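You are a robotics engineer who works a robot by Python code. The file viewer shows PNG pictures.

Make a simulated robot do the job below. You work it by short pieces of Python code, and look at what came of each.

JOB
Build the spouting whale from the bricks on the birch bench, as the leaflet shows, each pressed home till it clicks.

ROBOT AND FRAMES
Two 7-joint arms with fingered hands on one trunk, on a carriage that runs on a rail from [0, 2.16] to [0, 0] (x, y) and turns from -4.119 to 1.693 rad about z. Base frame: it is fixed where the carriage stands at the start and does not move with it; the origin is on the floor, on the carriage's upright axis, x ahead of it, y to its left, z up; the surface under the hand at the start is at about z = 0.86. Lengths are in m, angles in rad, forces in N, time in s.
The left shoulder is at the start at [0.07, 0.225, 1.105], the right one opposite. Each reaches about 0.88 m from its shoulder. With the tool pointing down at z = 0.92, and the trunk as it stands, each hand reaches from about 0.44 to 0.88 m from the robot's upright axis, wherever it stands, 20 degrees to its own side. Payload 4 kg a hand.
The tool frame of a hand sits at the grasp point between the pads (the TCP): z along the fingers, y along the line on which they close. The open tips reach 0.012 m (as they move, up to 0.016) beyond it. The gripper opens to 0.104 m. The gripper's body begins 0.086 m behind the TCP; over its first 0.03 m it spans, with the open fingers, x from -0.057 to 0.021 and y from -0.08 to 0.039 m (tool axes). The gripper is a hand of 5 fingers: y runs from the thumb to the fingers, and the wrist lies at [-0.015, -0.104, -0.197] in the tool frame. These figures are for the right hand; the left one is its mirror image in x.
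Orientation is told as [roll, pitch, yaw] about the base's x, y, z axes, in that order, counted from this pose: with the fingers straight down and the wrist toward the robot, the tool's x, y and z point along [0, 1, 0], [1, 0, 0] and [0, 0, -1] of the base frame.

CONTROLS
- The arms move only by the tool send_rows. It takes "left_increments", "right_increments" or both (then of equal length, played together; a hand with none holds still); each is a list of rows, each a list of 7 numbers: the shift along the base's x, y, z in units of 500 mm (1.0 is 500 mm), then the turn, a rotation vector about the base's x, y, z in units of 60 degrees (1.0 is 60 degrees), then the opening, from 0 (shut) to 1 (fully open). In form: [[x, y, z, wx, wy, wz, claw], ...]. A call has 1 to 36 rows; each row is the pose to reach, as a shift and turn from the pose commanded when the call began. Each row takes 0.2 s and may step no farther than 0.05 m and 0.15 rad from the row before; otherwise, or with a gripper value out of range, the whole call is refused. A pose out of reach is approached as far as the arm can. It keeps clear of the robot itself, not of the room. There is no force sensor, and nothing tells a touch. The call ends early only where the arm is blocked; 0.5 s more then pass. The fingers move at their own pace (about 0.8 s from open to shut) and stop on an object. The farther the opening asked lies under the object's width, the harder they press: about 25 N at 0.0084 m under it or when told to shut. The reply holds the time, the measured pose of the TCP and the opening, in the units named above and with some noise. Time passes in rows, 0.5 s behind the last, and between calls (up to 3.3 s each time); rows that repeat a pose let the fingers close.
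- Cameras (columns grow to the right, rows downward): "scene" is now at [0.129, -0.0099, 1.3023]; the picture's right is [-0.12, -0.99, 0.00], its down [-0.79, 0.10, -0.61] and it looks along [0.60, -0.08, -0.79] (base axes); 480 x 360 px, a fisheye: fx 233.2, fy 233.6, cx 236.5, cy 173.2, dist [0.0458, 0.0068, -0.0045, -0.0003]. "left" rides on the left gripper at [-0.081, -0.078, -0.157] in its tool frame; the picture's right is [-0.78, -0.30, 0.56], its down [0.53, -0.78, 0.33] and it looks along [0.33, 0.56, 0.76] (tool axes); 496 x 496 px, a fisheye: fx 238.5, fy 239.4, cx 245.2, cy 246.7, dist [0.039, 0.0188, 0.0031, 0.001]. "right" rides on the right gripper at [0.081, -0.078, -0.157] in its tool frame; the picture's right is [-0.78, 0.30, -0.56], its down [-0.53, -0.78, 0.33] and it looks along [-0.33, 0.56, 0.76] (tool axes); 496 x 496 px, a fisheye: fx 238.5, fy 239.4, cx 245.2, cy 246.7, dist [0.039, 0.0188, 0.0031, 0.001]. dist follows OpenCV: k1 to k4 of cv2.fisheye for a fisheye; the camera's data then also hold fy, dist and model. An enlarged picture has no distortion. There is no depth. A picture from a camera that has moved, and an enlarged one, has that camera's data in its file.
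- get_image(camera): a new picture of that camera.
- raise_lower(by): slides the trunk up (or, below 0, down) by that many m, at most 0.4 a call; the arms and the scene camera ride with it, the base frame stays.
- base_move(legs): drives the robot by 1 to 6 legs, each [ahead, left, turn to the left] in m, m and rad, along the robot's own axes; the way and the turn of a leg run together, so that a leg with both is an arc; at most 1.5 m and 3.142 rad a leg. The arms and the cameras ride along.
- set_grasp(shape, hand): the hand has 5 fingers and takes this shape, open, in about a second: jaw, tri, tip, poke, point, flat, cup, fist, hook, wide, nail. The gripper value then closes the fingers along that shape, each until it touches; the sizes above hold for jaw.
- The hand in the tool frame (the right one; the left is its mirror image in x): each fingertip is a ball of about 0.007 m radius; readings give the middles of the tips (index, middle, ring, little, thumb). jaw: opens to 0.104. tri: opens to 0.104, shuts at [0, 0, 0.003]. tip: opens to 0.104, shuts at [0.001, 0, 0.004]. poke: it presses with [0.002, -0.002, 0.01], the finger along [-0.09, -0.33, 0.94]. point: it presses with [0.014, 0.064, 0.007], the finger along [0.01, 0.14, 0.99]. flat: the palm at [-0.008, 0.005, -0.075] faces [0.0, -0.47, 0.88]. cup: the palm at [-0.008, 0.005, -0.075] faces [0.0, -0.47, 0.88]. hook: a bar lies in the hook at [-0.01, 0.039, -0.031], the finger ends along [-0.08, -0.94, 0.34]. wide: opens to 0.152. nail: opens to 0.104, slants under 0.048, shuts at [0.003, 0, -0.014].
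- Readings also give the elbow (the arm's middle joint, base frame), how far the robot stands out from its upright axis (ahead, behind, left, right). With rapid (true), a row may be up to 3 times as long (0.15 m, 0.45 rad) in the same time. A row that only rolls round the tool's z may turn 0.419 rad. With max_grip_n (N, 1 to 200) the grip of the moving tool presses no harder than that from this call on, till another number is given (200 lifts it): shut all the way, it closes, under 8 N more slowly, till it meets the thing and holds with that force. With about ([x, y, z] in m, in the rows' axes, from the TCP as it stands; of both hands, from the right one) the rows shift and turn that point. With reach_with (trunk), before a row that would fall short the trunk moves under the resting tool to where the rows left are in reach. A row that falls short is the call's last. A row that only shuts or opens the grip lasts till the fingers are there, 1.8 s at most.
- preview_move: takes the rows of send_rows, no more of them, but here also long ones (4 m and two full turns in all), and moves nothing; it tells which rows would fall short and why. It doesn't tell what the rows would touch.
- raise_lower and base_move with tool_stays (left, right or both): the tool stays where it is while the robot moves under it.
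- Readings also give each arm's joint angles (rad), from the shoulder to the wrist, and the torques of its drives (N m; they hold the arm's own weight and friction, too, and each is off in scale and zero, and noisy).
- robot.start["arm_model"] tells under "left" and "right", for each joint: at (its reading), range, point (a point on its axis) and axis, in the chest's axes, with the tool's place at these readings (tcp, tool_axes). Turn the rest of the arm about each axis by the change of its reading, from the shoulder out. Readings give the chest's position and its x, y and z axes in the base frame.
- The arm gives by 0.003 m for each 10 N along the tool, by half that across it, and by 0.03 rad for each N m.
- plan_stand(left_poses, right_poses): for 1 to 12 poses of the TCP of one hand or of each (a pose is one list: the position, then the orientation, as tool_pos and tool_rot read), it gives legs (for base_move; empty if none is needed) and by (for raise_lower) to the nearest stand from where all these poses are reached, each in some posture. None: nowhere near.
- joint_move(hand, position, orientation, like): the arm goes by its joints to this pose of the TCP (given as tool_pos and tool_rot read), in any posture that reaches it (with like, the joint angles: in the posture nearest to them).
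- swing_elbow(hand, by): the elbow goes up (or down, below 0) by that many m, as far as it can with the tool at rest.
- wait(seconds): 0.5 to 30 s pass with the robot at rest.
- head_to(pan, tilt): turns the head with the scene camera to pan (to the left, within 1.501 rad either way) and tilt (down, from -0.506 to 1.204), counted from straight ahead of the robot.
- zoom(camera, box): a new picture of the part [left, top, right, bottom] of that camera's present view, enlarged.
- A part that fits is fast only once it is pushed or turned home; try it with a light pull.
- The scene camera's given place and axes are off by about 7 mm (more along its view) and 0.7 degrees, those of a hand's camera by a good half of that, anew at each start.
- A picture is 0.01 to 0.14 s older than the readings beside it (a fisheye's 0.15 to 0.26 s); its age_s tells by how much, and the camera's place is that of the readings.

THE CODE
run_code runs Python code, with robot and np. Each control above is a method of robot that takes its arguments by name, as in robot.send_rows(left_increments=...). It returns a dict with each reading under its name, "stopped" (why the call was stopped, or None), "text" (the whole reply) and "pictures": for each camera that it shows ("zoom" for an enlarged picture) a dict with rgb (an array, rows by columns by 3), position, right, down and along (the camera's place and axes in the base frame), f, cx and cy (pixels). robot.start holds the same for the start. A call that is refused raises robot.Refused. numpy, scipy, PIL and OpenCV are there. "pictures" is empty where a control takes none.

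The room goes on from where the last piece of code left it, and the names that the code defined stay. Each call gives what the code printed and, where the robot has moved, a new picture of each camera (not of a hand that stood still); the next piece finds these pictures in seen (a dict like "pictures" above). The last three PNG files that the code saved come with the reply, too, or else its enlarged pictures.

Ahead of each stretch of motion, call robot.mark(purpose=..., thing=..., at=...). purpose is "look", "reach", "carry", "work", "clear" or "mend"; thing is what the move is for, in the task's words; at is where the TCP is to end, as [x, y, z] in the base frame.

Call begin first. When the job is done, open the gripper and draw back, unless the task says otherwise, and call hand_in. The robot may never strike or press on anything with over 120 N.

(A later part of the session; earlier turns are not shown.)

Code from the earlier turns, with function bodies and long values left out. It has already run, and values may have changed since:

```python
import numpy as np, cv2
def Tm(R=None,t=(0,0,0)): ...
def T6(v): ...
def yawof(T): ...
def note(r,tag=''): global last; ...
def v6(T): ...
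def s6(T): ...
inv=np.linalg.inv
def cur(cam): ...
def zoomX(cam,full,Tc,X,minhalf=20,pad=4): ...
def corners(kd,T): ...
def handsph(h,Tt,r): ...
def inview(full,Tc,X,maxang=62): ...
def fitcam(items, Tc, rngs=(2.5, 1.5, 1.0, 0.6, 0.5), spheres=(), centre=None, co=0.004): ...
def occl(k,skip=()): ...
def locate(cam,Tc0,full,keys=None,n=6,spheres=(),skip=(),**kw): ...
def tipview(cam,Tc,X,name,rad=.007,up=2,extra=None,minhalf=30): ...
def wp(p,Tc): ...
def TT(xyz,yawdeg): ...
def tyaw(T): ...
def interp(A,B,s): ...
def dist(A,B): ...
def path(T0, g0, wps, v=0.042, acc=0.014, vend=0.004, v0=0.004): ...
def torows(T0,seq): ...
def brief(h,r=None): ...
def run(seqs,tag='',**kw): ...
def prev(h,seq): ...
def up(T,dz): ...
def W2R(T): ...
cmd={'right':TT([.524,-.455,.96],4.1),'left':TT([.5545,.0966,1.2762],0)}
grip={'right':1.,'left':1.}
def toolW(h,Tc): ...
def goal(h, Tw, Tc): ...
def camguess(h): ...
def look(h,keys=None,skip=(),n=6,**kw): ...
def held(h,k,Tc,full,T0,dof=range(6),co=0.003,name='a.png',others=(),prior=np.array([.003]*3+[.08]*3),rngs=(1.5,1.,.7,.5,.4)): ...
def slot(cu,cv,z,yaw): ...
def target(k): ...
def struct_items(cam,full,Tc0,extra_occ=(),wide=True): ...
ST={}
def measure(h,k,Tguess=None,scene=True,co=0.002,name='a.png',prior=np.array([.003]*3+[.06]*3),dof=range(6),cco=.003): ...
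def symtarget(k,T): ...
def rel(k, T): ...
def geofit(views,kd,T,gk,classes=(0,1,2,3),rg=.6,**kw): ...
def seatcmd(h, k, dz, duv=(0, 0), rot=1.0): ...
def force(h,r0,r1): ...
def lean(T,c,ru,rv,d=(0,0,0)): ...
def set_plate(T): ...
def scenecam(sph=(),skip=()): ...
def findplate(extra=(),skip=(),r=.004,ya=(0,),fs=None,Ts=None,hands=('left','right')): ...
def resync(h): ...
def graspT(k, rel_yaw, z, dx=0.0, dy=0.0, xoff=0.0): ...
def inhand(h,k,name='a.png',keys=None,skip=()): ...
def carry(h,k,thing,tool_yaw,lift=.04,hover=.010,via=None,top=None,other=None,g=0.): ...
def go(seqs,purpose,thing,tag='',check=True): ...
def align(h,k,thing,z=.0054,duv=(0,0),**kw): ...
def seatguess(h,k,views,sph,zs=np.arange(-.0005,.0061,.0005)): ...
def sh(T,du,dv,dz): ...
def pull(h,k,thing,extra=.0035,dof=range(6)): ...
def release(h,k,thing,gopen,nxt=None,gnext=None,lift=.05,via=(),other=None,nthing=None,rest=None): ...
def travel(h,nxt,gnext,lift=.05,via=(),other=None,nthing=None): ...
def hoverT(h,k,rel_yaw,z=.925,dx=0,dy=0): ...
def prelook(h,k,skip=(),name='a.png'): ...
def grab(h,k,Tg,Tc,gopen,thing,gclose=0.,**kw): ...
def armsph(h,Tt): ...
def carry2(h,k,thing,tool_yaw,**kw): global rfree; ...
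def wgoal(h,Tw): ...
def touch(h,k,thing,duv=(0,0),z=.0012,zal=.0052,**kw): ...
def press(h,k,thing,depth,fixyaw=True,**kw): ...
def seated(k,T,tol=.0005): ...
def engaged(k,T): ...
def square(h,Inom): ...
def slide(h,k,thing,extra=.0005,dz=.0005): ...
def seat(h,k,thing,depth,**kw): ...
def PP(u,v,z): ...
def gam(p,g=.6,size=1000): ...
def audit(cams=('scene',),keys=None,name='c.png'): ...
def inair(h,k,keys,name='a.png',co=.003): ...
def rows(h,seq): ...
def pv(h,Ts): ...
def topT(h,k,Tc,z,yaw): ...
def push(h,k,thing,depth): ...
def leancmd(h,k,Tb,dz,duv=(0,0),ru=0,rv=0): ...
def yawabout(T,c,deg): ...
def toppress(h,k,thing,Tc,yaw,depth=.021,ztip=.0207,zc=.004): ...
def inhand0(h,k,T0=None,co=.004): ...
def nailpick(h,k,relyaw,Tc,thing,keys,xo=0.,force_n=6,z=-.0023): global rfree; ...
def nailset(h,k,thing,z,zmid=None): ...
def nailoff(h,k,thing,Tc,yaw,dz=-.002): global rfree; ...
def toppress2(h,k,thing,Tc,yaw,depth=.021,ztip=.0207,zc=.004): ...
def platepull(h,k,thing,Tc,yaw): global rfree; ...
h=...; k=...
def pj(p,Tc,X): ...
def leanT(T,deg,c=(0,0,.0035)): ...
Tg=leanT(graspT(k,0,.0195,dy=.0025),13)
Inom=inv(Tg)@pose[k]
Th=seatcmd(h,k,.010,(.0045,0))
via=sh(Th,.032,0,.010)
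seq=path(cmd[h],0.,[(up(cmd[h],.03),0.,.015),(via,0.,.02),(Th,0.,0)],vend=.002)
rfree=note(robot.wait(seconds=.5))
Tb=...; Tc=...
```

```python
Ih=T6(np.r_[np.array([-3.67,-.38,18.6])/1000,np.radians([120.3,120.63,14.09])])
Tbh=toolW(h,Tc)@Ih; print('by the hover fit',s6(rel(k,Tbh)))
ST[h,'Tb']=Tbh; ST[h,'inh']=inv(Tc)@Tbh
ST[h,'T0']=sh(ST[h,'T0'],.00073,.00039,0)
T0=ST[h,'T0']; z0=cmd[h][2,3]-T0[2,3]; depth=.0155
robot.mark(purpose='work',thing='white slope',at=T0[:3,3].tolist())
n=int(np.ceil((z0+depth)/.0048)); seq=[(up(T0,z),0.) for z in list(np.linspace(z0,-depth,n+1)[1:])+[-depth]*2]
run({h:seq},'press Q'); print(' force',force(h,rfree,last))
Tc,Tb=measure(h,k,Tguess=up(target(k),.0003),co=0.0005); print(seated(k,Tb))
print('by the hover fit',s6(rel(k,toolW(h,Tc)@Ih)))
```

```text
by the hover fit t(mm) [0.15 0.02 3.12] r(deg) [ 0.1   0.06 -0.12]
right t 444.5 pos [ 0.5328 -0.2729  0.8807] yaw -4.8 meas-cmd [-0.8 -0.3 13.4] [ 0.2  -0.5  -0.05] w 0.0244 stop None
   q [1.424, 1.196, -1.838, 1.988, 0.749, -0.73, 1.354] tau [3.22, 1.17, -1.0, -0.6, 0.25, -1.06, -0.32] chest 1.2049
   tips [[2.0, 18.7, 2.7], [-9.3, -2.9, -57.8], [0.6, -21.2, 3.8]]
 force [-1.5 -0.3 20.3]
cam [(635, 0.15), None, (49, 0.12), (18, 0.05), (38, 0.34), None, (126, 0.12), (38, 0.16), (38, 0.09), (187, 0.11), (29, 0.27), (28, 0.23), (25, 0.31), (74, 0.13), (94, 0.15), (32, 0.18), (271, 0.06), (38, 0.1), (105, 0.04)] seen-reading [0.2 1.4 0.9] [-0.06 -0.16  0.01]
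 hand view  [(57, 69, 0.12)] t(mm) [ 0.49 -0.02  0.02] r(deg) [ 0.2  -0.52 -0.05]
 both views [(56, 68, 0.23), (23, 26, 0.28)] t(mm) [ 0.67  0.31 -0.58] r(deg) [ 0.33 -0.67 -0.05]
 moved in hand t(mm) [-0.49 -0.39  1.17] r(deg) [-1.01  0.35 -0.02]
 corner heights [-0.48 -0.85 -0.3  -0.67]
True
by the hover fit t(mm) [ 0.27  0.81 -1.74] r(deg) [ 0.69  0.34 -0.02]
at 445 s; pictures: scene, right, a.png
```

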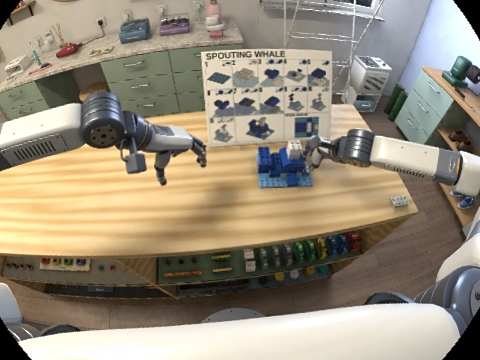

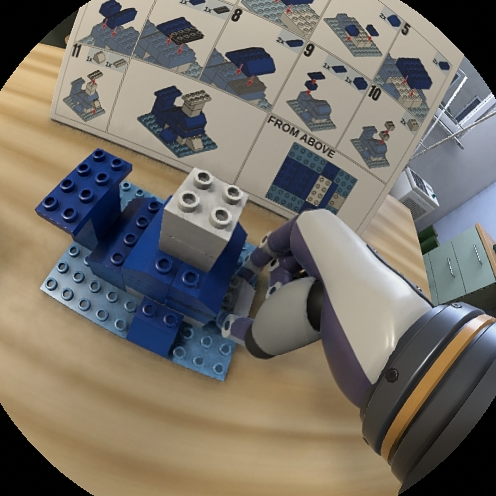

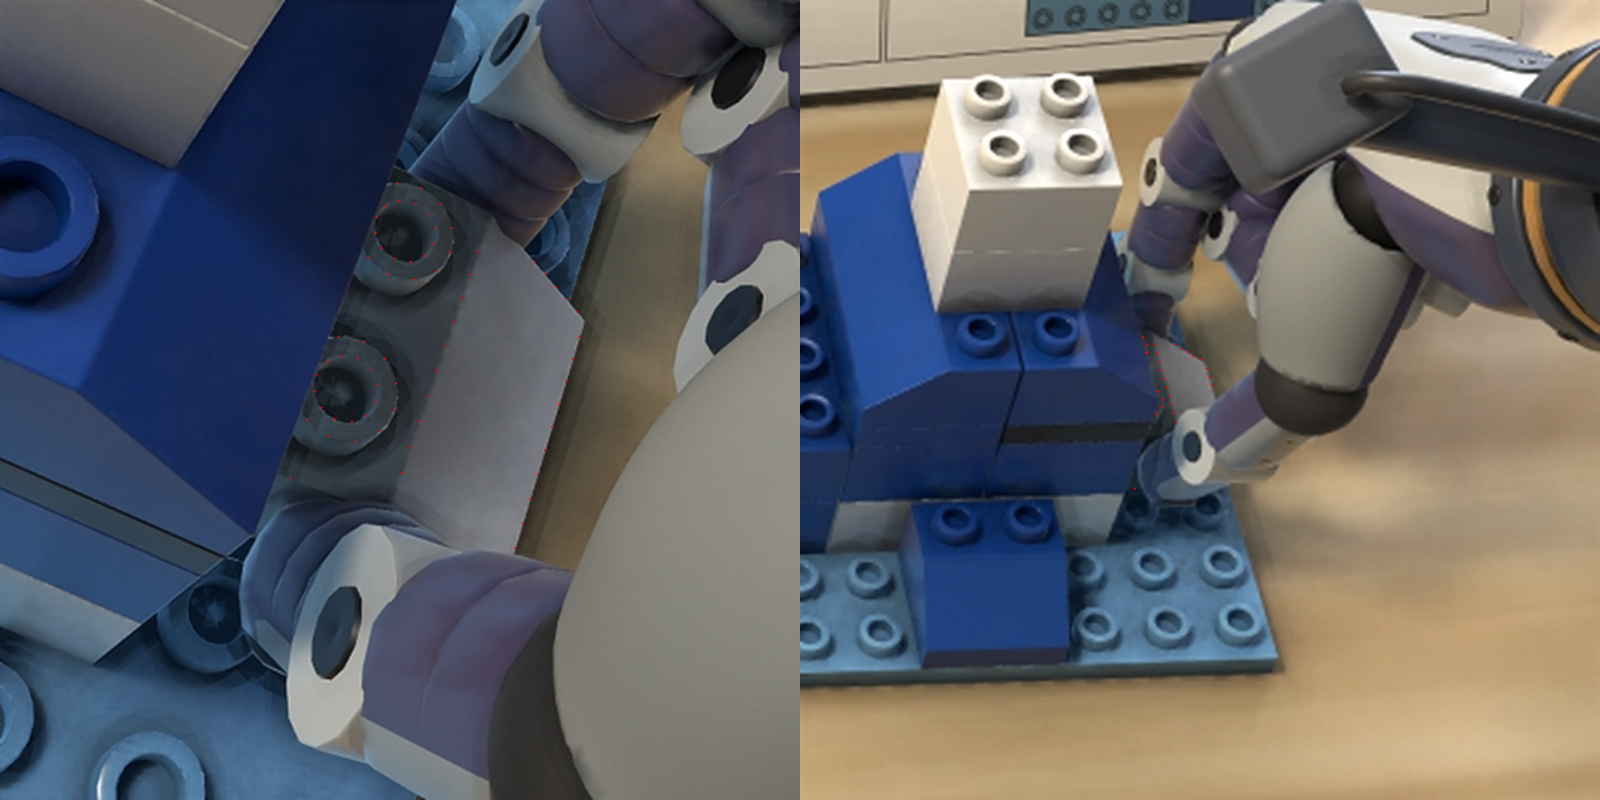

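```python
Tc,Tb=pull(h,k,'white slope',extra=.003); ok=seated(k,Tb); print(ok)
nxt=hoverT(h,'T',90,z=.905); t=target('T')[:3,3]
r=pv(h,[sh(cmd[h],.015,0,.03),nxt,up(nxt,-.05),up(nxt,.08),TT([t[0],t[1],1.005],85),TT([t[0],t[1],.96],85)])
```

```text
right t 445.6 pos [ 0.5329 -0.2718  0.8858] yaw -5.0 meas-cmd [-0.7  0.8  1.1] [-0.27  0.11 -0.22] w 0.0243 stop None
   q [1.435, 1.203, -1.829, 2.005, 0.77, -0.757, 1.342] tau [13.0, 1.99, 7.38, 0.66, -0.65, 0.51, 0.19] chest 1.2049
   tips [[1.3, 18.7, 4.2], [-9.3, -2.9, -57.8], [0.6, -21.2, 3.8]]
 rose 5.1 force [-0.4  0.5 -0.9]
cam [(641, 0.16), None, (49, 0.09), (16, 0.03), (38, 0.33), None, (128, 0.11), (38, 0.13), (36, 0.11), (184, 0.1), (28, 0.29), (28, 0.21), (22, 0.37), (77, 0.13), (94, 0.15), (33, 0.18), (272, 0.06), (38, 0.1), (120, 0.04)] seen-reading [-0.   0.2 -2.7] [ 0.9  -0.22  0.13]
 hand view  [(58, 69, 0.18)] t(mm) [ 0.34 -0.16  0.34] r(deg) [ 0.23 -0.38 -0.07]
 both views [(57, 69, 0.22), (22, 25, 0.22)] t(mm) [ 0.56  0.22 -0.42] r(deg) [ 0.38 -0.59 -0.07]
 moved in hand t(mm) [ 0.26  0.   -1.33] r(deg) [-0.36 -0.64  0.02]
 corner heights [-0.36 -0.68 -0.15 -0.47]
True
every row is in reach
right fingertips at the last pose, as now bent (base frame): [[0.537, -0.204, 0.956], [0.545, -0.227, 1.018], [0.561, -0.229, 1.025], [0.573, -0.232, 1.03], [0.534, -0.244, 0.957]]
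at 446 s; pictures: scene, right, a.png
```

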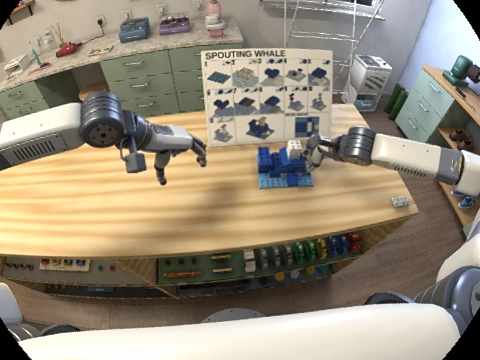

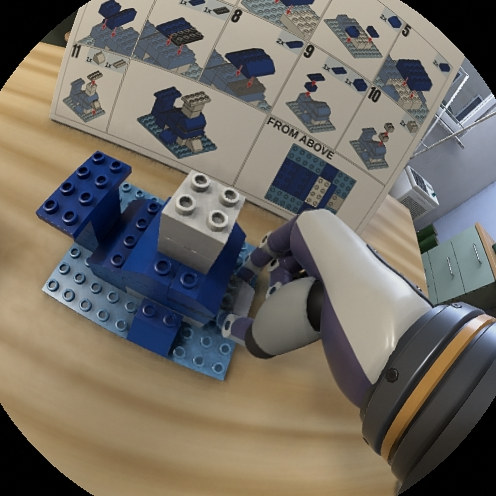

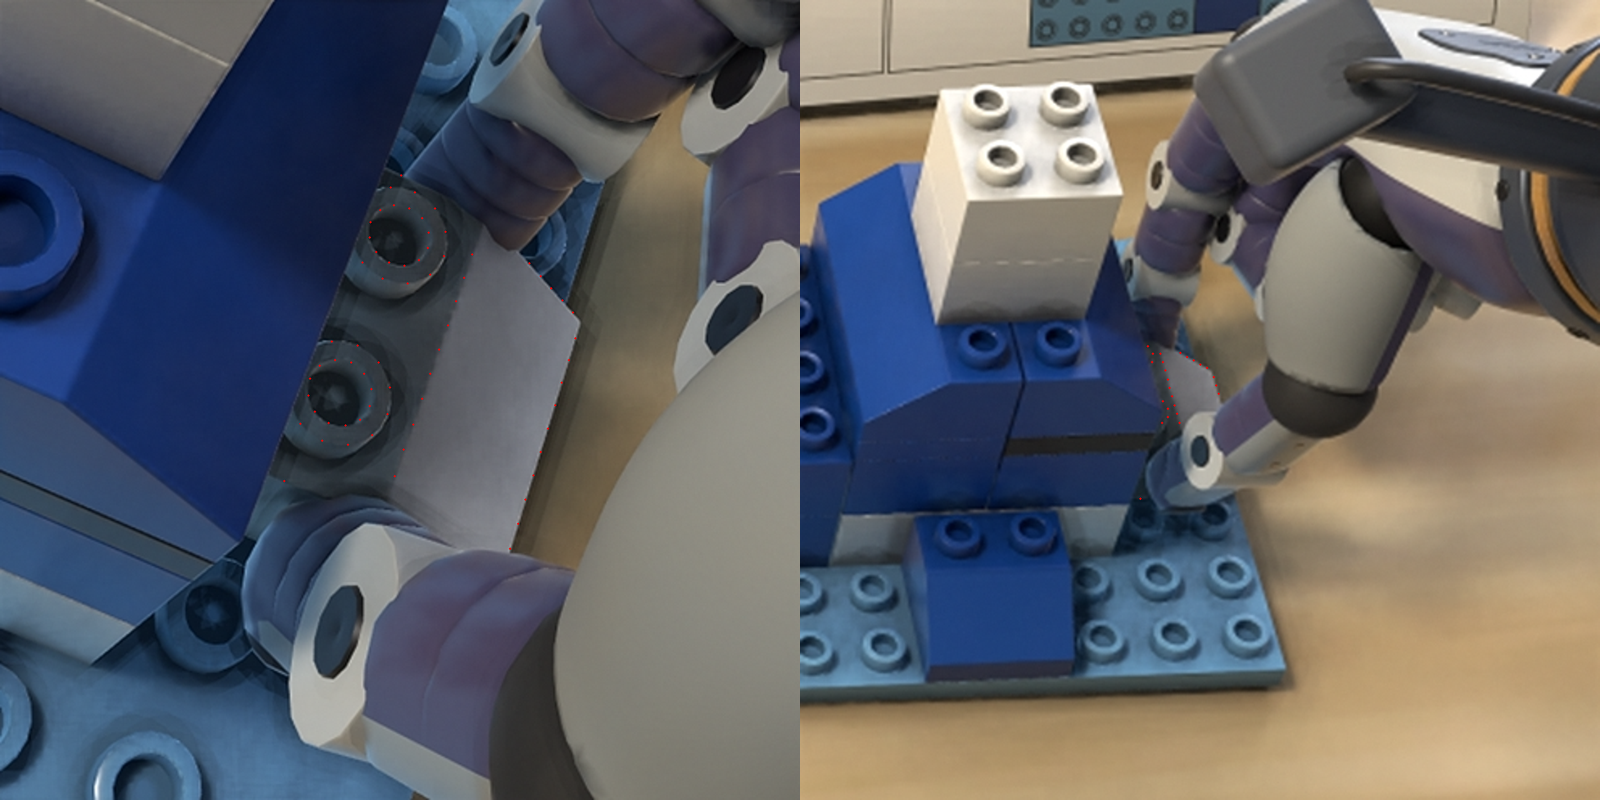

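```python
release(h,k,'white slope',.44)
go({h:path(cmd[h],grip[h],[(sh(cmd[h],.022,0,.03),.44,.02),(nxt,.6,0)],vend=.002)},'reach','white plate')
note(robot.set_grasp(shape='nail',hand=h)); grip[h]=1.
findplate(r=.005,ya=(-1,0,1))
audit(('scene','right'))
k='T'; Tc=prelook(h,k,name='b.png')
```

```text
right t 447.1 pos [ 0.5346 -0.273   0.8822] yaw -5.0 meas-cmd [ 1.  -0.4  0.5] [-0.15  0.16 -0.22] w 0.0465 stop None
   q [1.428, 1.199, -1.831, 2.0, 0.764, -0.752, 1.344] tau [12.8, 1.84, 6.99, 0.72, -0.5, 0.5, 0.1] chest 1.205
   tips [[0.0, 29.7, 3.9], [-9.1, -4.5, -47.1], [0.1, -31.2, 3.4]]
right t 449.9 pos [ 0.369  -0.559   0.9049] yaw -1.5 meas-cmd [ 0.6 -1.2 -0.4] [-0.   -0.06  0.09] w 0.0617 stop None
   q [1.468, 1.946, -1.817, 1.925, 1.471, -0.592, 0.021] tau [2.22, 2.02, 7.43, -0.21, -0.07, 0.79, 0.07] chest 1.2028
   tips [[-0.1, 38.1, 4.4], [-9.1, -4.5, -47.1], [-0.2, -38.7, 2.5]]
plate moved t(mm) [1.12 0.31 0.  ] r(deg) [ 0.    0.   -0.29] [(768, 785, 0.15)] [ 0.5379 -0.2078  0.858 ] -95.2
B [(23, 24, 0.19), (33, 33, 0.13)] dz 0.08 tilt -0.40 0.09
J [(57, 69, 0.2)] dz 0.32 tilt 0.36 -0.24
I [(47, 52, 0.32), (24, 30, 0.4)] dz 0.54 tilt 0.72 -0.04
R [(137, 145, 0.36), (137, 139, 0.44)] dz 0.08 tilt -0.51 -0.26
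D [(29, 30, 0.25), (81, 81, 0.27)] dz 0.19 tilt -0.18 0.43
M [(38, 53, 0.29), (35, 38, 0.42)] dz 0.55 tilt 0.38 -1.60
E [(183, 203, 0.28), (38, 44, 0.59)] dz 0.05 tilt 0.01 0.29
C [(34, 47, 0.39)] dz -0.36 tilt -0.67 0.22
F [(28, 28, 0.32), (79, 80, 0.27)] dz 0.03 tilt -0.02 0.00
S [(33, 50, 0.74), (14, 16, 0.18)] dz -0.81 tilt -0.78 -0.35
N [(88, 91, 0.31), (161, 165, 0.52)] dz 0.15 tilt 0.25 0.00
A [(138, 152, 0.4), (51, 55, 0.52)] dz 0.03 tilt 0.03 0.22
H [(37, 52, 0.32)] dz 3.74 tilt -0.21 1.03
L [(291, 304, 0.24)] dz -0.03 tilt -0.09 -0.09
G [(56, 69, 0.22), (45, 45, 0.46)] dz 0.05 tilt 0.53 -0.12
K [(166, 184, 0.17)] dz -0.03 tilt -0.02 0.08
Q [(55, 62, 0.2), (131, 138, 0.3)] dz 0.16 tilt 0.04 -0.01
cam {'T': (305, np.float64(0.03)), 'PL': (644, np.float64(0.12))}
  seen-reading [-2.2  0.4 -0.2] [ 0.17 -0.14  0.13]  seen-cmd [0.3 0.6 0.2]
 part T [(305, 306, 0.17)] t(mm) [ 0. -0.  0.] r(deg) [ 0.    0.   -0.02]
at 451 s; pictures: scene, right, c.png, b.png
```

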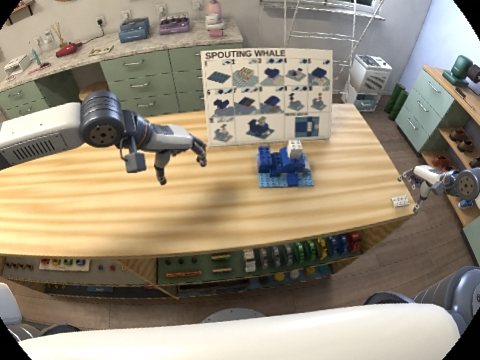

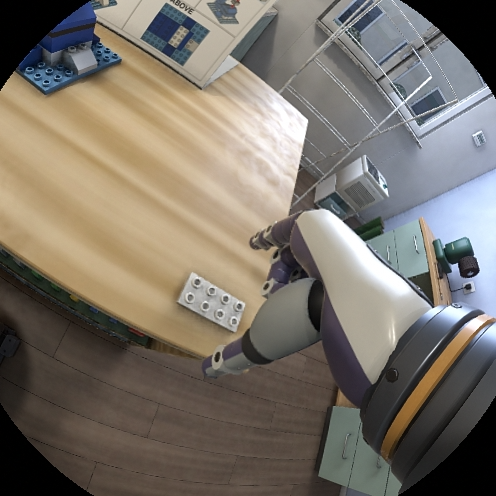

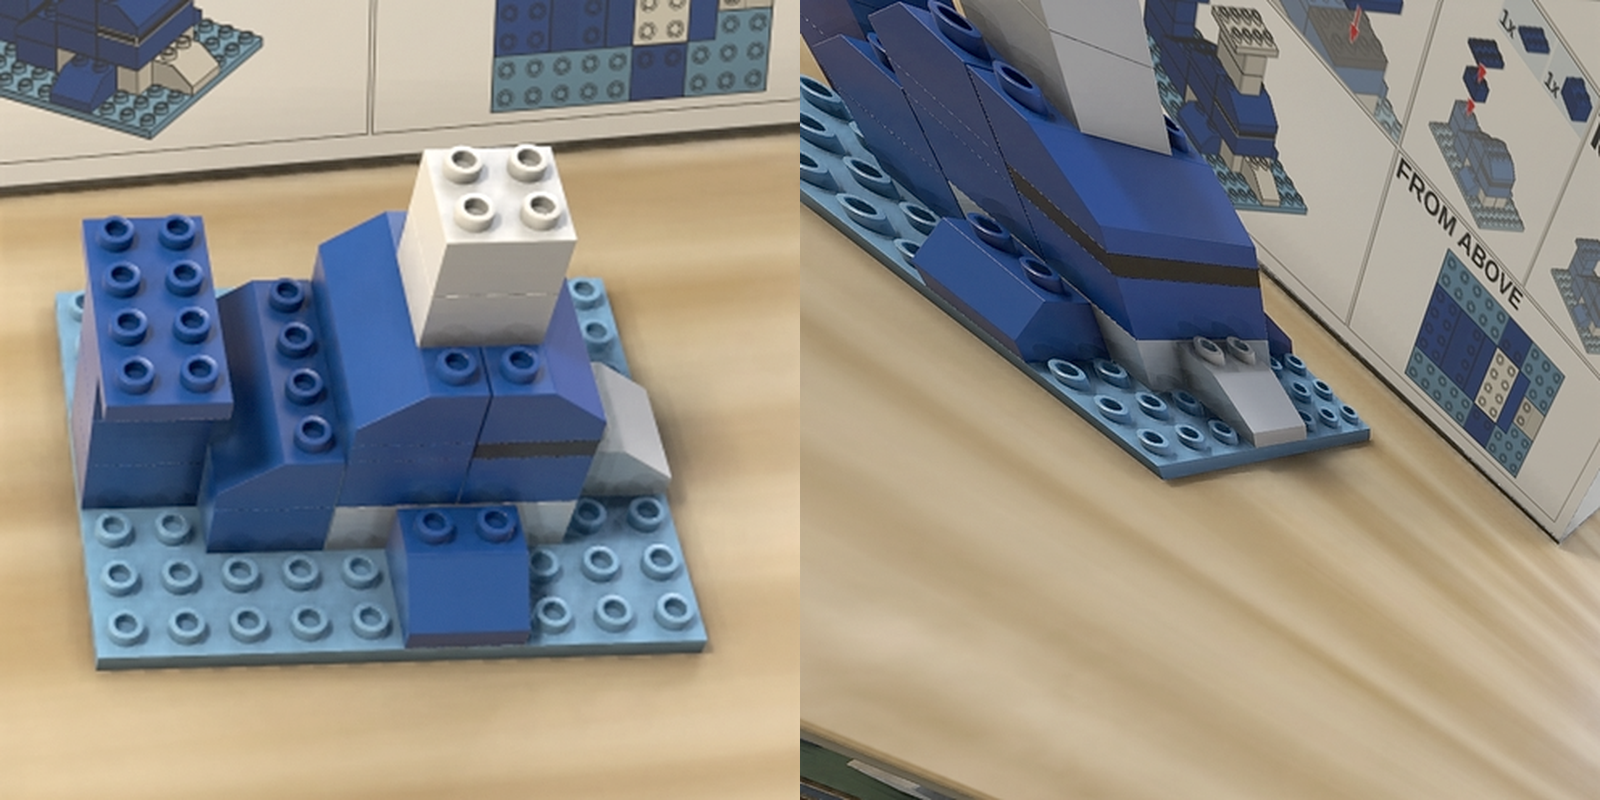

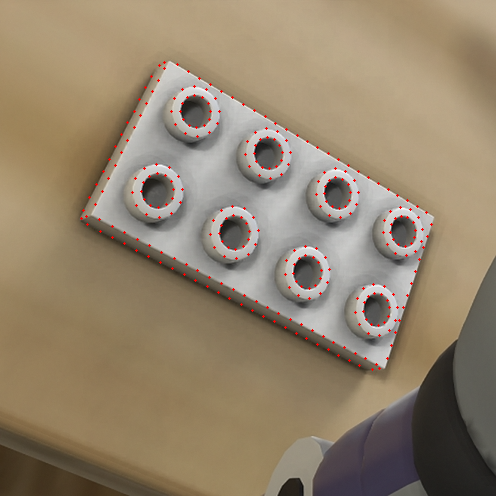

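```python
nailpick(h,k,90,Tc,'white plate',['T','PL'],xo=.0002,force_n=6,z=-.0026)
```

```text
right t 452.5 pos [ 0.3681 -0.5564  0.8703] yaw -1.9 meas-cmd [0.6 0.1 0.5] [-0.29 -0.01 -0.08] w 0.0423 stop None
   q [1.429, 1.904, -1.904, 1.904, 1.375, -0.473, 0.108] tau [2.54, 3.07, 7.45, 0.07, -0.02, 0.76, 0.06] chest 1.2028
   tips [[1.2, 28.2, -14.0], [-9.1, -4.5, -47.1], [0.7, -28.7, -14.8]]
cam {'T': (219, np.float64(0.04)), 'PL': (515, np.float64(0.1))}
  seen-reading [-1.5  1.2 -1. ] [ 0.18 -0.06  0.1 ]  seen-cmd [-0.8  1.3 -0.5]
t(mm) [-0.81  1.16 11.3 ] r(deg) [  -0.3  -179.72    0.01]
right t 455.6 pos [ 0.3683 -0.5577  0.8572] yaw -1.8 meas-cmd [-0.3 -0.5  1.3] [-0.1  -0.07 -0.16] w 0.0246 stop None
   q [1.417, 1.88, -1.934, 1.876, 1.384, -0.426, 0.105] tau [1.61, 2.91, 6.24, 0.14, 0.06, 0.65, 0.07] chest 1.2028
   tips [[3.6, 15.9, -12.3], [-9.0, -3.9, -52.9], [2.3, -25.6, -14.1]]
[-2.7  0.   5.7] [0.0036, 0.0159, -0.0123] [0.0023, -0.0256, -0.0141] 0.0246
held T [(192, 197, 0.18)] pos [ 0.3632 -0.5552  0.8577] rpy [  0.13  -0.19 -91.84]
 in tool t(mm) [ 0.35 -4.82 -0.51] r(deg) [ -0.09 179.75  -0.2 ]
at 456 s; pictures: scene, right, b.png
```

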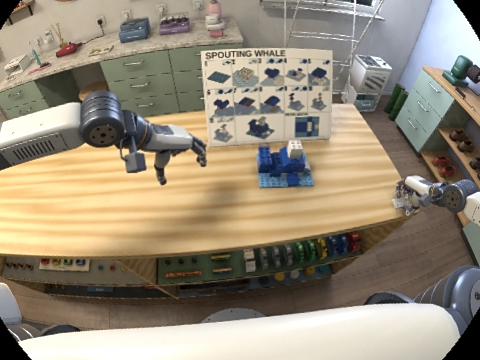

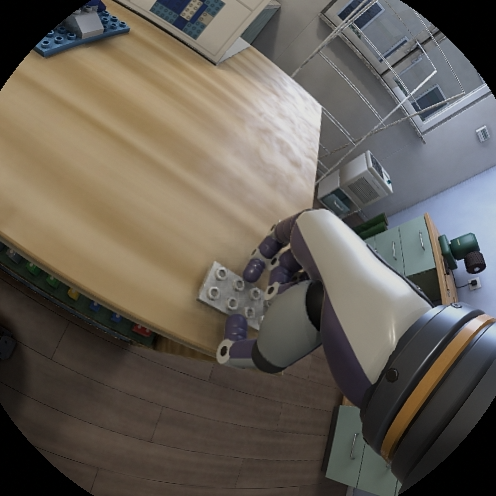

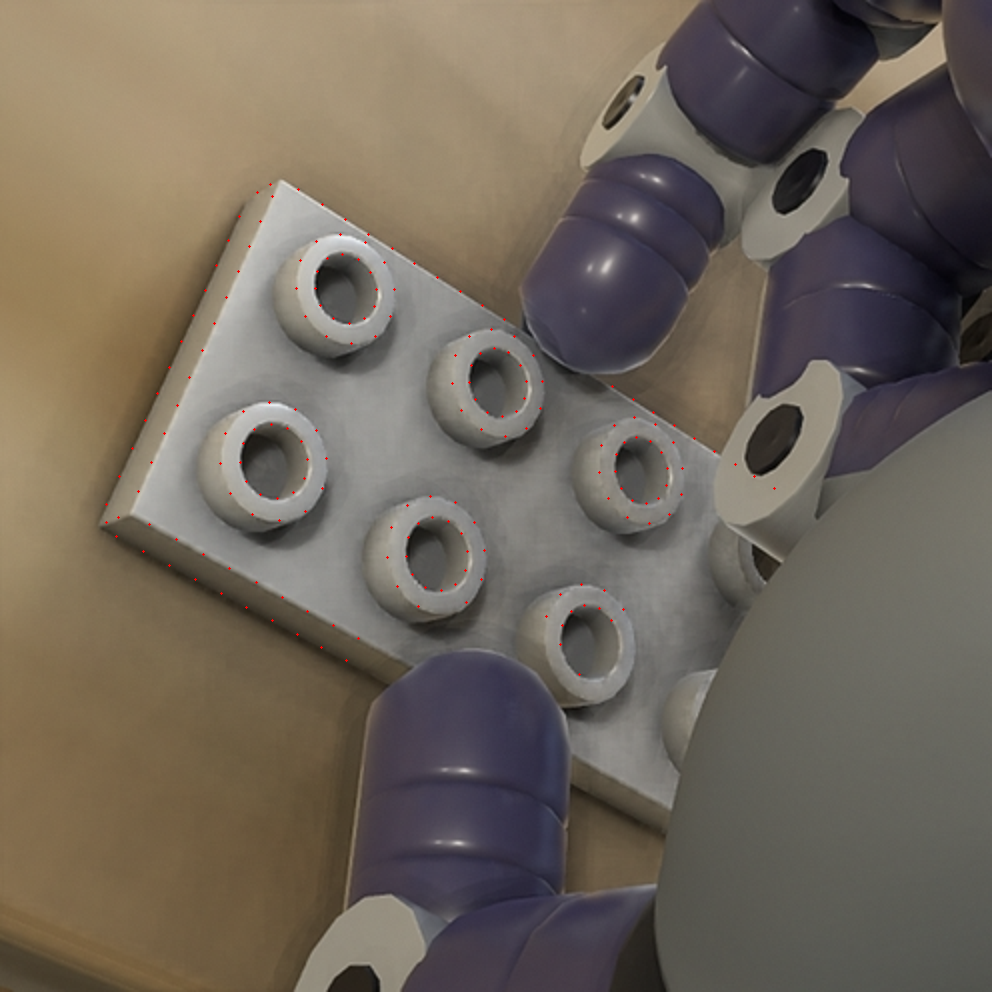

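```python
c0=cmd[h].copy()
seq=[(up(c0,z),0.) for z in (.003,.008,.014,.018)]
robot.mark(purpose='carry',thing='white plate',at=seq[-1][0][:3,3].tolist())
run({h:seq},'lift T'); note(robot.wait(seconds=.5))
inhand0(h,k,T0=camguess(h)@ST[h,'inh'])
seq=carry(h,k,'white plate',85,lift=.06,hover=.012)[:-1]
for T_,g_ in seq: print(np.round(T_[:3,3],4),round(np.degrees(yawof(T_))-90,1),g_)
```

```text
right t 457.4 pos [ 0.368  -0.5581  0.874 ] yaw -1.8 meas-cmd [-0.6 -0.9  0.1] [-0.05 -0.08 -0.21] w 0.0244 stop None
   q [1.463, 1.908, -1.918, 1.897, 1.403, -0.489, 0.079] tau [2.16, 1.75, 6.69, 0.04, -0.01, 0.85, 0.04] chest 1.2045
   tips [[3.6, 15.9, -12.3], [-9.6, -3.4, -58.7], [2.3, -25.6, -14.1]]
held T [(188, 196, 0.18)] pos [ 0.3629 -0.5556  0.8742] rpy [  0.74  -2.82 -92.34]
 in tool t(mm) [ 0.31 -4.9  -0.29] r(deg) [ -0.84 177.11  -1.12]
hover [ 0.5378 -0.2206  0.9787] [ 2.9  0.7 85.4]
[ 0.3686 -0.5572  0.8841] -1.6 0.0
[ 0.3686 -0.5572  0.9069] -1.6 0.0
[ 0.3757 -0.5432  0.9357] 2.0 0.0
[ 0.3895 -0.5156  0.942 ] 9.1 0.0
[ 0.4034 -0.4879  0.9473] 16.3 0.0
[ 0.4173 -0.4603  0.9526] 23.4 0.0
[ 0.4312 -0.4327  0.9579] 30.5 0.0
[ 0.4451 -0.4051  0.9632] 37.7 0.0
[ 0.4589 -0.3775  0.9685] 44.8 0.0
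[ 0.4728 -0.3498  0.9739] 51.9 0.0
[ 0.4867 -0.3222  0.9792] 59.1 0.0
[ 0.5006 -0.2946  0.9845] 66.2 0.0
[ 0.5143 -0.2673  0.9897] 73.3 0.0
[ 0.5258 -0.2445  0.9941] 79.1 0.0
[ 0.5342 -0.2277  0.9963] 83.5 0.0
[ 0.5377 -0.2208  0.9851] 85.3 0.0
[ 0.5378 -0.2206  0.9787] 85.3 0.0
at 458 s; pictures: scene, right, b.png
```

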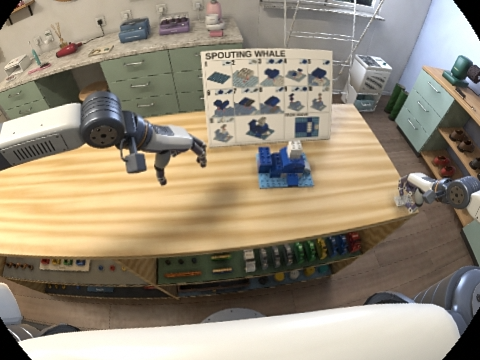

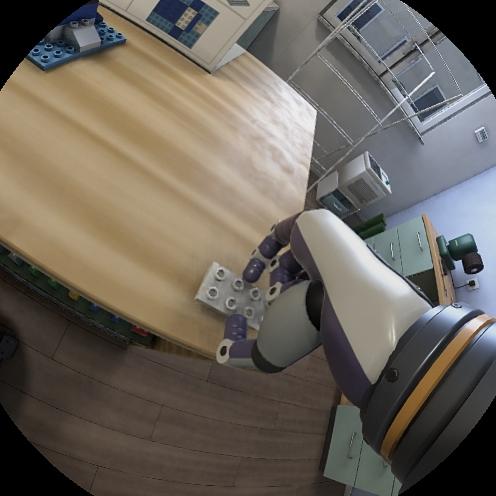

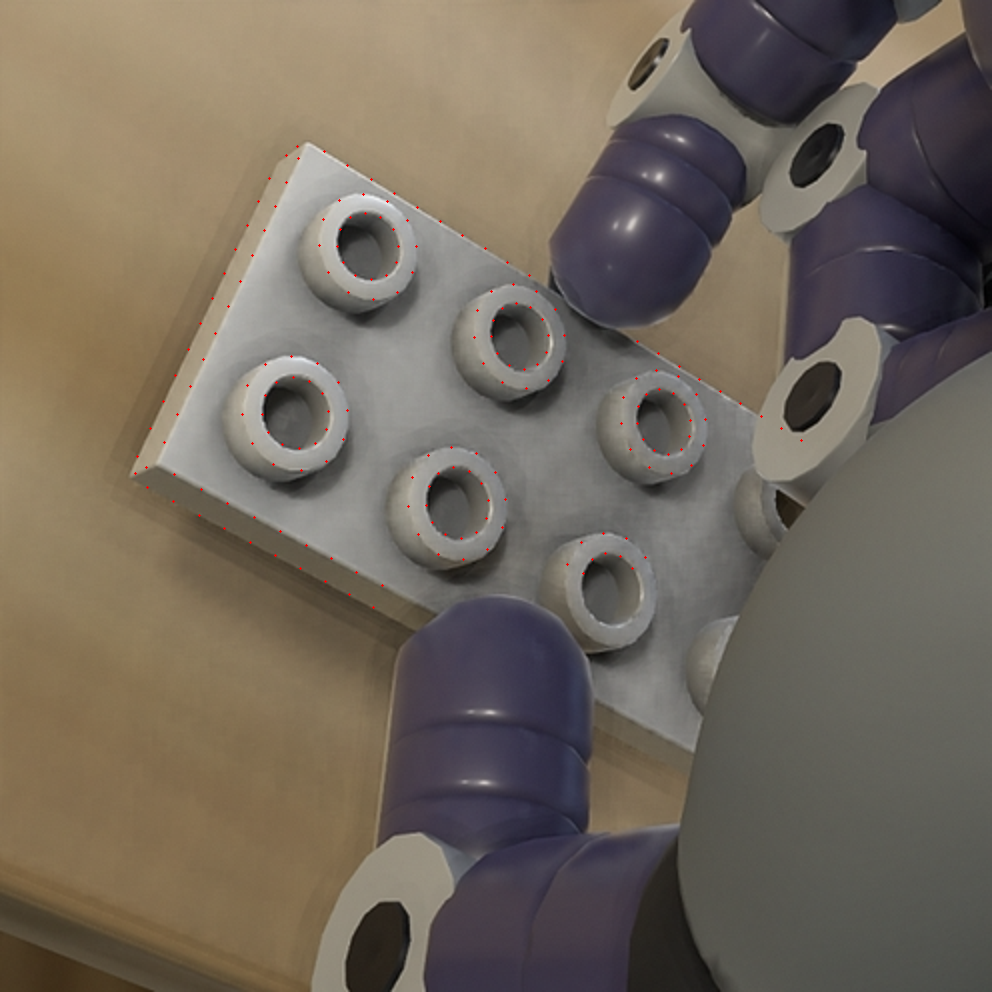

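```python
Th=seq[-1][0]; c0=cmd[h].copy()
v1=interp(c0,Th,.72); v1[2,3]=Th[2,3]+.016
seq=path(c0,0.,[(up(c0,.015),0.,.012),(v1,0.,.04),(up(Th,.018),0.,.015),(Th,0.,0)],vend=.002)
for T_,g_ in seq[::2]: print(np.round(T_[:3,3],4),round(np.degrees(yawof(T_))-90,1),g_)
go({h:seq},'carry','white plate','carry T'); rfree=note(robot.wait(seconds=.5))
Tc,Tb=measure(h,k,co=.003,prior=np.array([.003]*3+[.15]*3))
print(' in tool',s6(inv(toolW(h,Tc))@Tb))
```

```text
[ 0.3691 -0.5563  0.884 ] -1.4 0.0
[ 0.3887 -0.5172  0.9064] 8.7 0.0
[ 0.4166 -0.4617  0.9306] 23.0 0.0
[ 0.4445 -0.4062  0.9549] 37.4 0.0
[ 0.4724 -0.3507  0.9791] 51.7 0.0
[ 0.5003 -0.2952  0.9949] 66.1 0.0
[ 0.5257 -0.2447  0.9962] 79.1 0.0
[ 0.5377 -0.2208  0.9851] 85.3 0.0
right t 461.4 pos [ 0.5381 -0.2209  0.9789] yaw 85.3 meas-cmd [ 0.3 -0.3  0.2] [-0.32  0.   -0.05] w 0.0247 stop None
   q [1.548, 0.958, -1.63, 1.573, 2.107, -1.15, -0.997] tau [16.8, 0.18, 7.53, -0.16, 0.47, 0.42, 0.08] chest 1.2076
   tips [[3.6, 15.9, -12.3], [-9.6, -3.4, -58.7], [0.7, -25.9, -14.0]]
cam [(803, 0.12), (23, 0.08), (66, 0.07), (17, 0.18), (36, 0.12), None, (139, 0.17), (95, 0.18), (31, 0.25), (70, 0.23), (31, 0.28), (77, 0.18), (19, 0.3), (133, 0.15), (66, 0.19), (34, 0.2), (191, 0.08), (29, 0.07), (14, 0.09), (147, 0.1)] seen-reading [-2.9  1.4 -0.3] [0.28 0.03 0.14]
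 hand view  [(193, 198, 0.23)] t(mm) [ 1.29 -1.17 12.46] r(deg) [ 3.59 -0.82  1.93]
 both views [(193, 199, 0.29), (229, 268, 0.21)] t(mm) [ 1.29 -1.13 12.51] r(deg) [ 3.69 -0.85  1.92]
 moved in hand t(mm) [ 0.95 -0.5   0.29] r(deg) [-0.8  -3.78  1.9 ]
 in tool t(mm) [-0.62 -5.41 -0.62] r(deg) [  1.98 173.31   0.22]
at 462 s; pictures: scene, right, a.png
```

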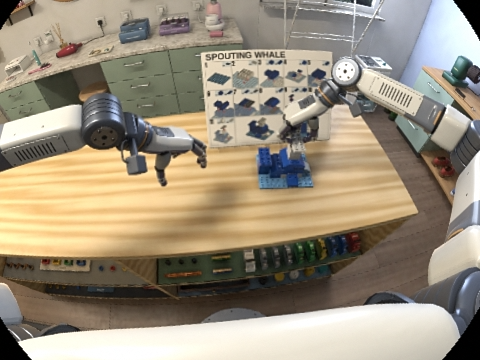

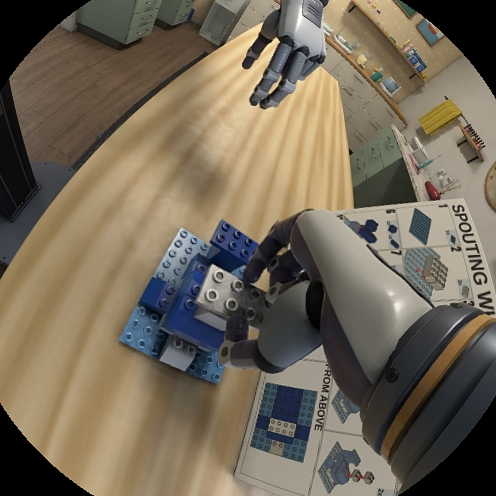

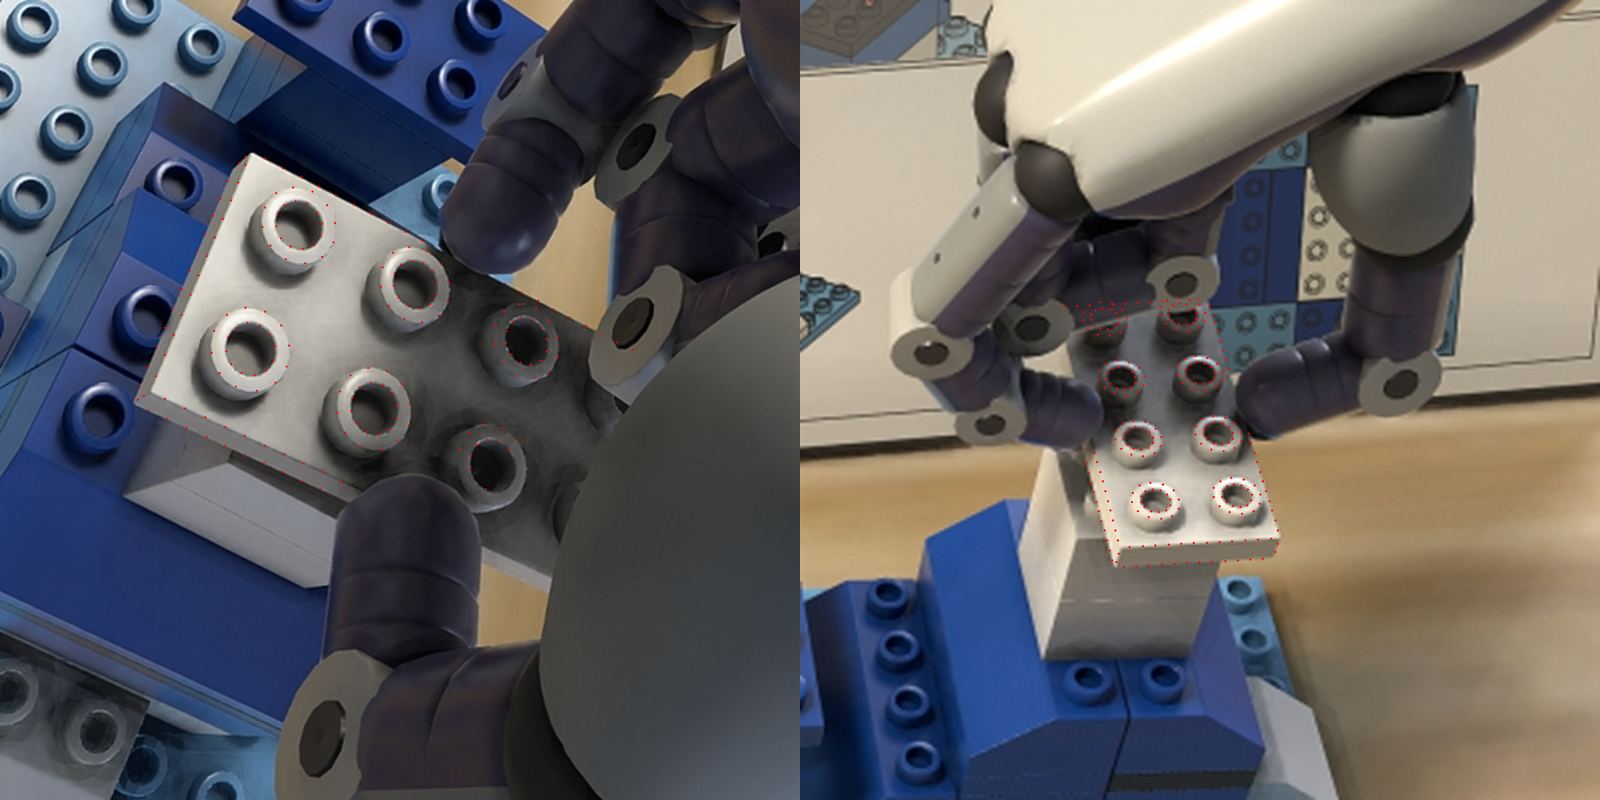

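```python
Tc,Tb=nailset(h,k,'white plate',.0024,zmid=.007); print(engaged(k,Tb))
```

```text
levelled t(mm) [ 1.29 -1.36 12.5 ] r(deg) [ 0.   -0.78  1.95]
right t 463.1 pos [ 0.5387 -0.22    0.9701] yaw 83.5 meas-cmd [-0.7 -0.6  1.4] [-0.08 -0.02  0.12] w 0.0247 stop None
   q [1.522, 0.965, -1.627, 1.574, 2.105, -1.112, -0.991] tau [15.06, 0.73, 6.85, 0.11, 0.43, 0.29, 0.11] chest 1.2076
   tips [[3.6, 15.9, -12.3], [-9.6, -3.4, -58.7], [0.7, -25.9, -14.0]]
 force [ 0.4 -0.3  1.8]
cam [(794, 0.11), (23, 0.09), (68, 0.08), (17, 0.09), (36, 0.15), None, (140, 0.18), (91, 0.16), (30, 0.25), (86, 0.18), (34, 0.29), (74, 0.17), (19, 0.3), (123, 0.15), (57, 0.19), (34, 0.18), (196, 0.09), (26, 0.05), (14, 0.09), (147, 0.07)] seen-reading [-1.9  1.5 -0.7] [ 0.23  0.09 -0.03]
 hand view  [(194, 199, 0.21)] t(mm) [0.18 0.04 3.35] r(deg) [ 0.59  0.04 -0.26]
 both views [(195, 199, 0.24), (240, 267, 0.23)] t(mm) [0.13 0.08 3.3 ] r(deg) [ 0.6   0.1  -0.22]
 moved in hand t(mm) [-0.31  0.04  0.22] r(deg) [ 0.02  3.1  -0.23]
 in tool t(mm) [-0.28 -5.38 -0.8 ] r(deg) [  1.66 176.42   0.22]
True
at 464 s; pictures: scene, right, a.png
```

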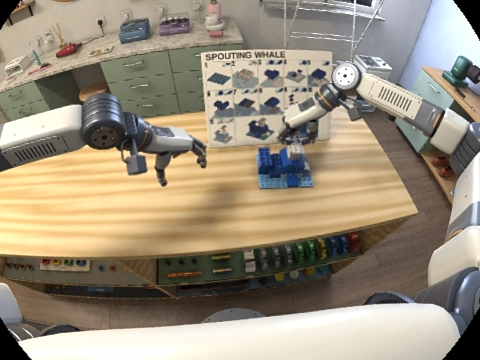

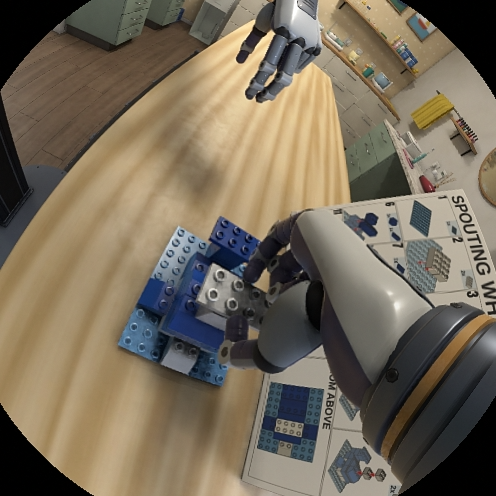

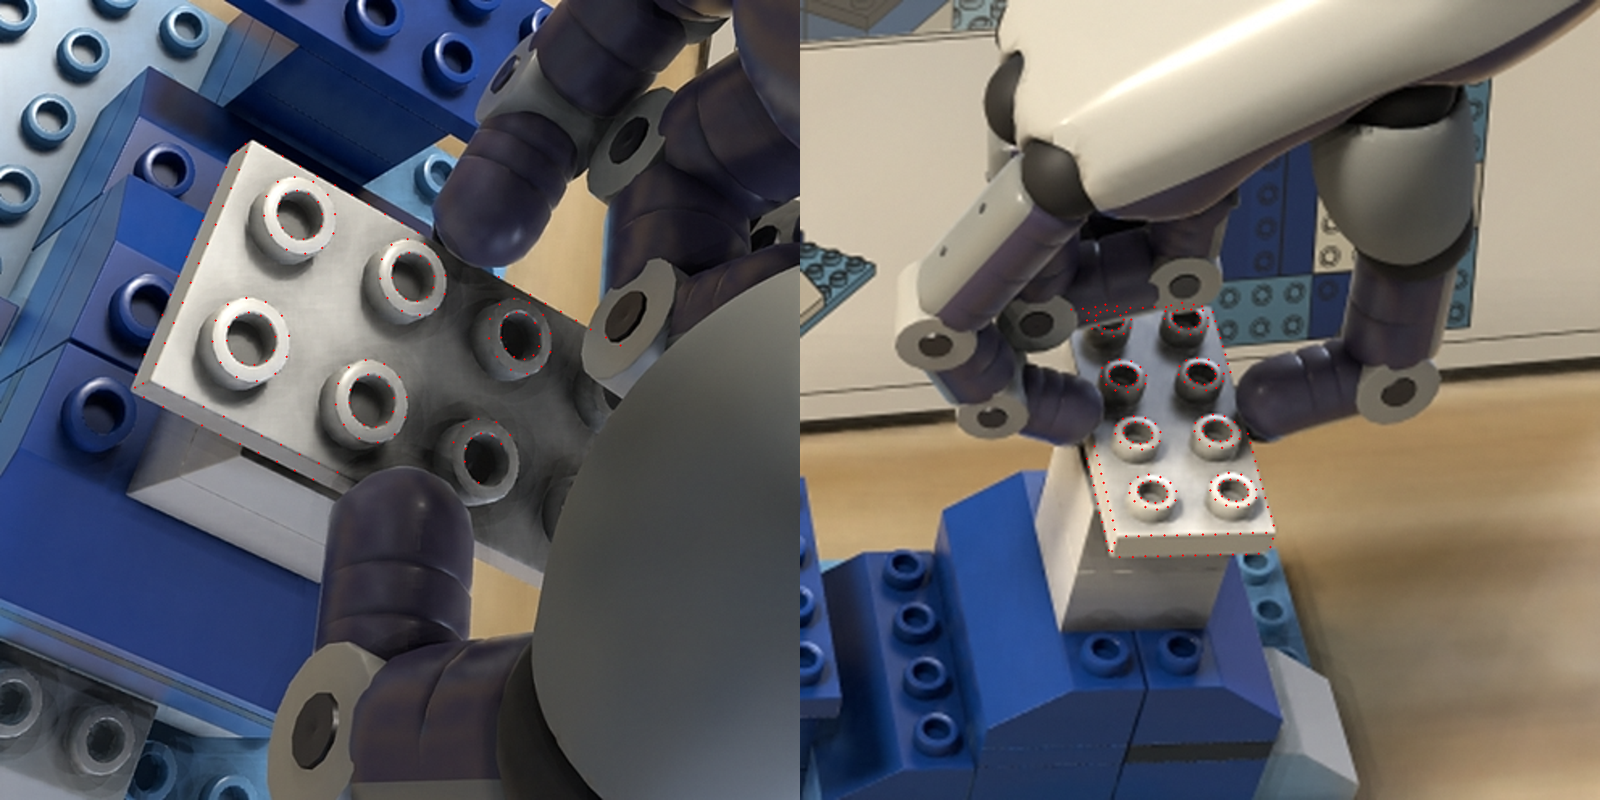

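```python
c0=cmd[h].copy(); Tt=topT(h,k,Tc,.037,84.8)
robot.mark(purpose='clear',thing='white plate',at=Tt[:3,3].tolist())
seq=[(c0,.43)]+[(T_,.43) for T_,g_ in path(c0,.43,[(up(c0,.012)@Tm(None,[0,-.002,0]),.43,.006),(Tt,.43,0)],vend=.003)]
run({h:seq},'release T',max_grip_n=200)
rfree=note(robot.set_grasp(shape='tri',hand=h)); grip[h]=1.; print(last[h+'_fingertips'])
Tc,Tb=measure(h,k,Tguess=up(symtarget(k,ST[h,'Tb']),.0034),co=.001,prior=np.array([.003]*3+[.15]*3)); print(engaged(k,Tb))
```

```text
right t 465.5 pos [ 0.5384 -0.2257  1.0037] yaw 84.9 meas-cmd [-0.7 -1.   0.5] [ 0.17 -0.28  0.15] w 0.0441 stop None
   q [1.59, 0.998, -1.623, 1.618, 2.103, -1.133, -0.991] tau [16.48, -0.46, 7.63, -0.72, 0.67, 0.35, 0.11] chest 1.2094
   tips [[0.9, 29.9, -13.6], [-9.0, -3.0, -47.5], [1.2, -31.0, -14.6]]
[[0.0082, 0.0585, 0.0033], [-0.0085, 0.0549, 0.0048], [-0.0249, -0.0065, -0.0554], [-0.0352, -0.0081, -0.0621], [0.0002, -0.0585, 0.0021]]
cam [(864, 0.12), (23, 0.17), (66, 0.06), (16, 0.23), (36, 0.11), (21, 0.06), (141, 0.21), (93, 0.16), (31, 0.26), (88, 0.17), (28, 0.33), (80, 0.18), (18, 0.29), (151, 0.14), (61, 0.22), (32, 0.25), (270, 0.08), (33, 0.04), (29, 0.08), (146, 0.12)] seen-reading [-2.1  1.9 -1.2] [ 0.15  0.18 -0.09]
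 hand view  [(286, 293, 0.17)] t(mm) [0.11 0.03 3.31] r(deg) [ 0.39 -0.24 -0.16]
 both views [(286, 293, 0.17), (296, 304, 0.19)] t(mm) [0.07 0.07 3.22] r(deg) [ 0.43 -0.22 -0.17]
 moved in hand t(mm) [ -2.04   5.01 -33.31] r(deg) [-0.27  3.3  -1.19]
True
at 466 s; pictures: scene, right, a.png
```

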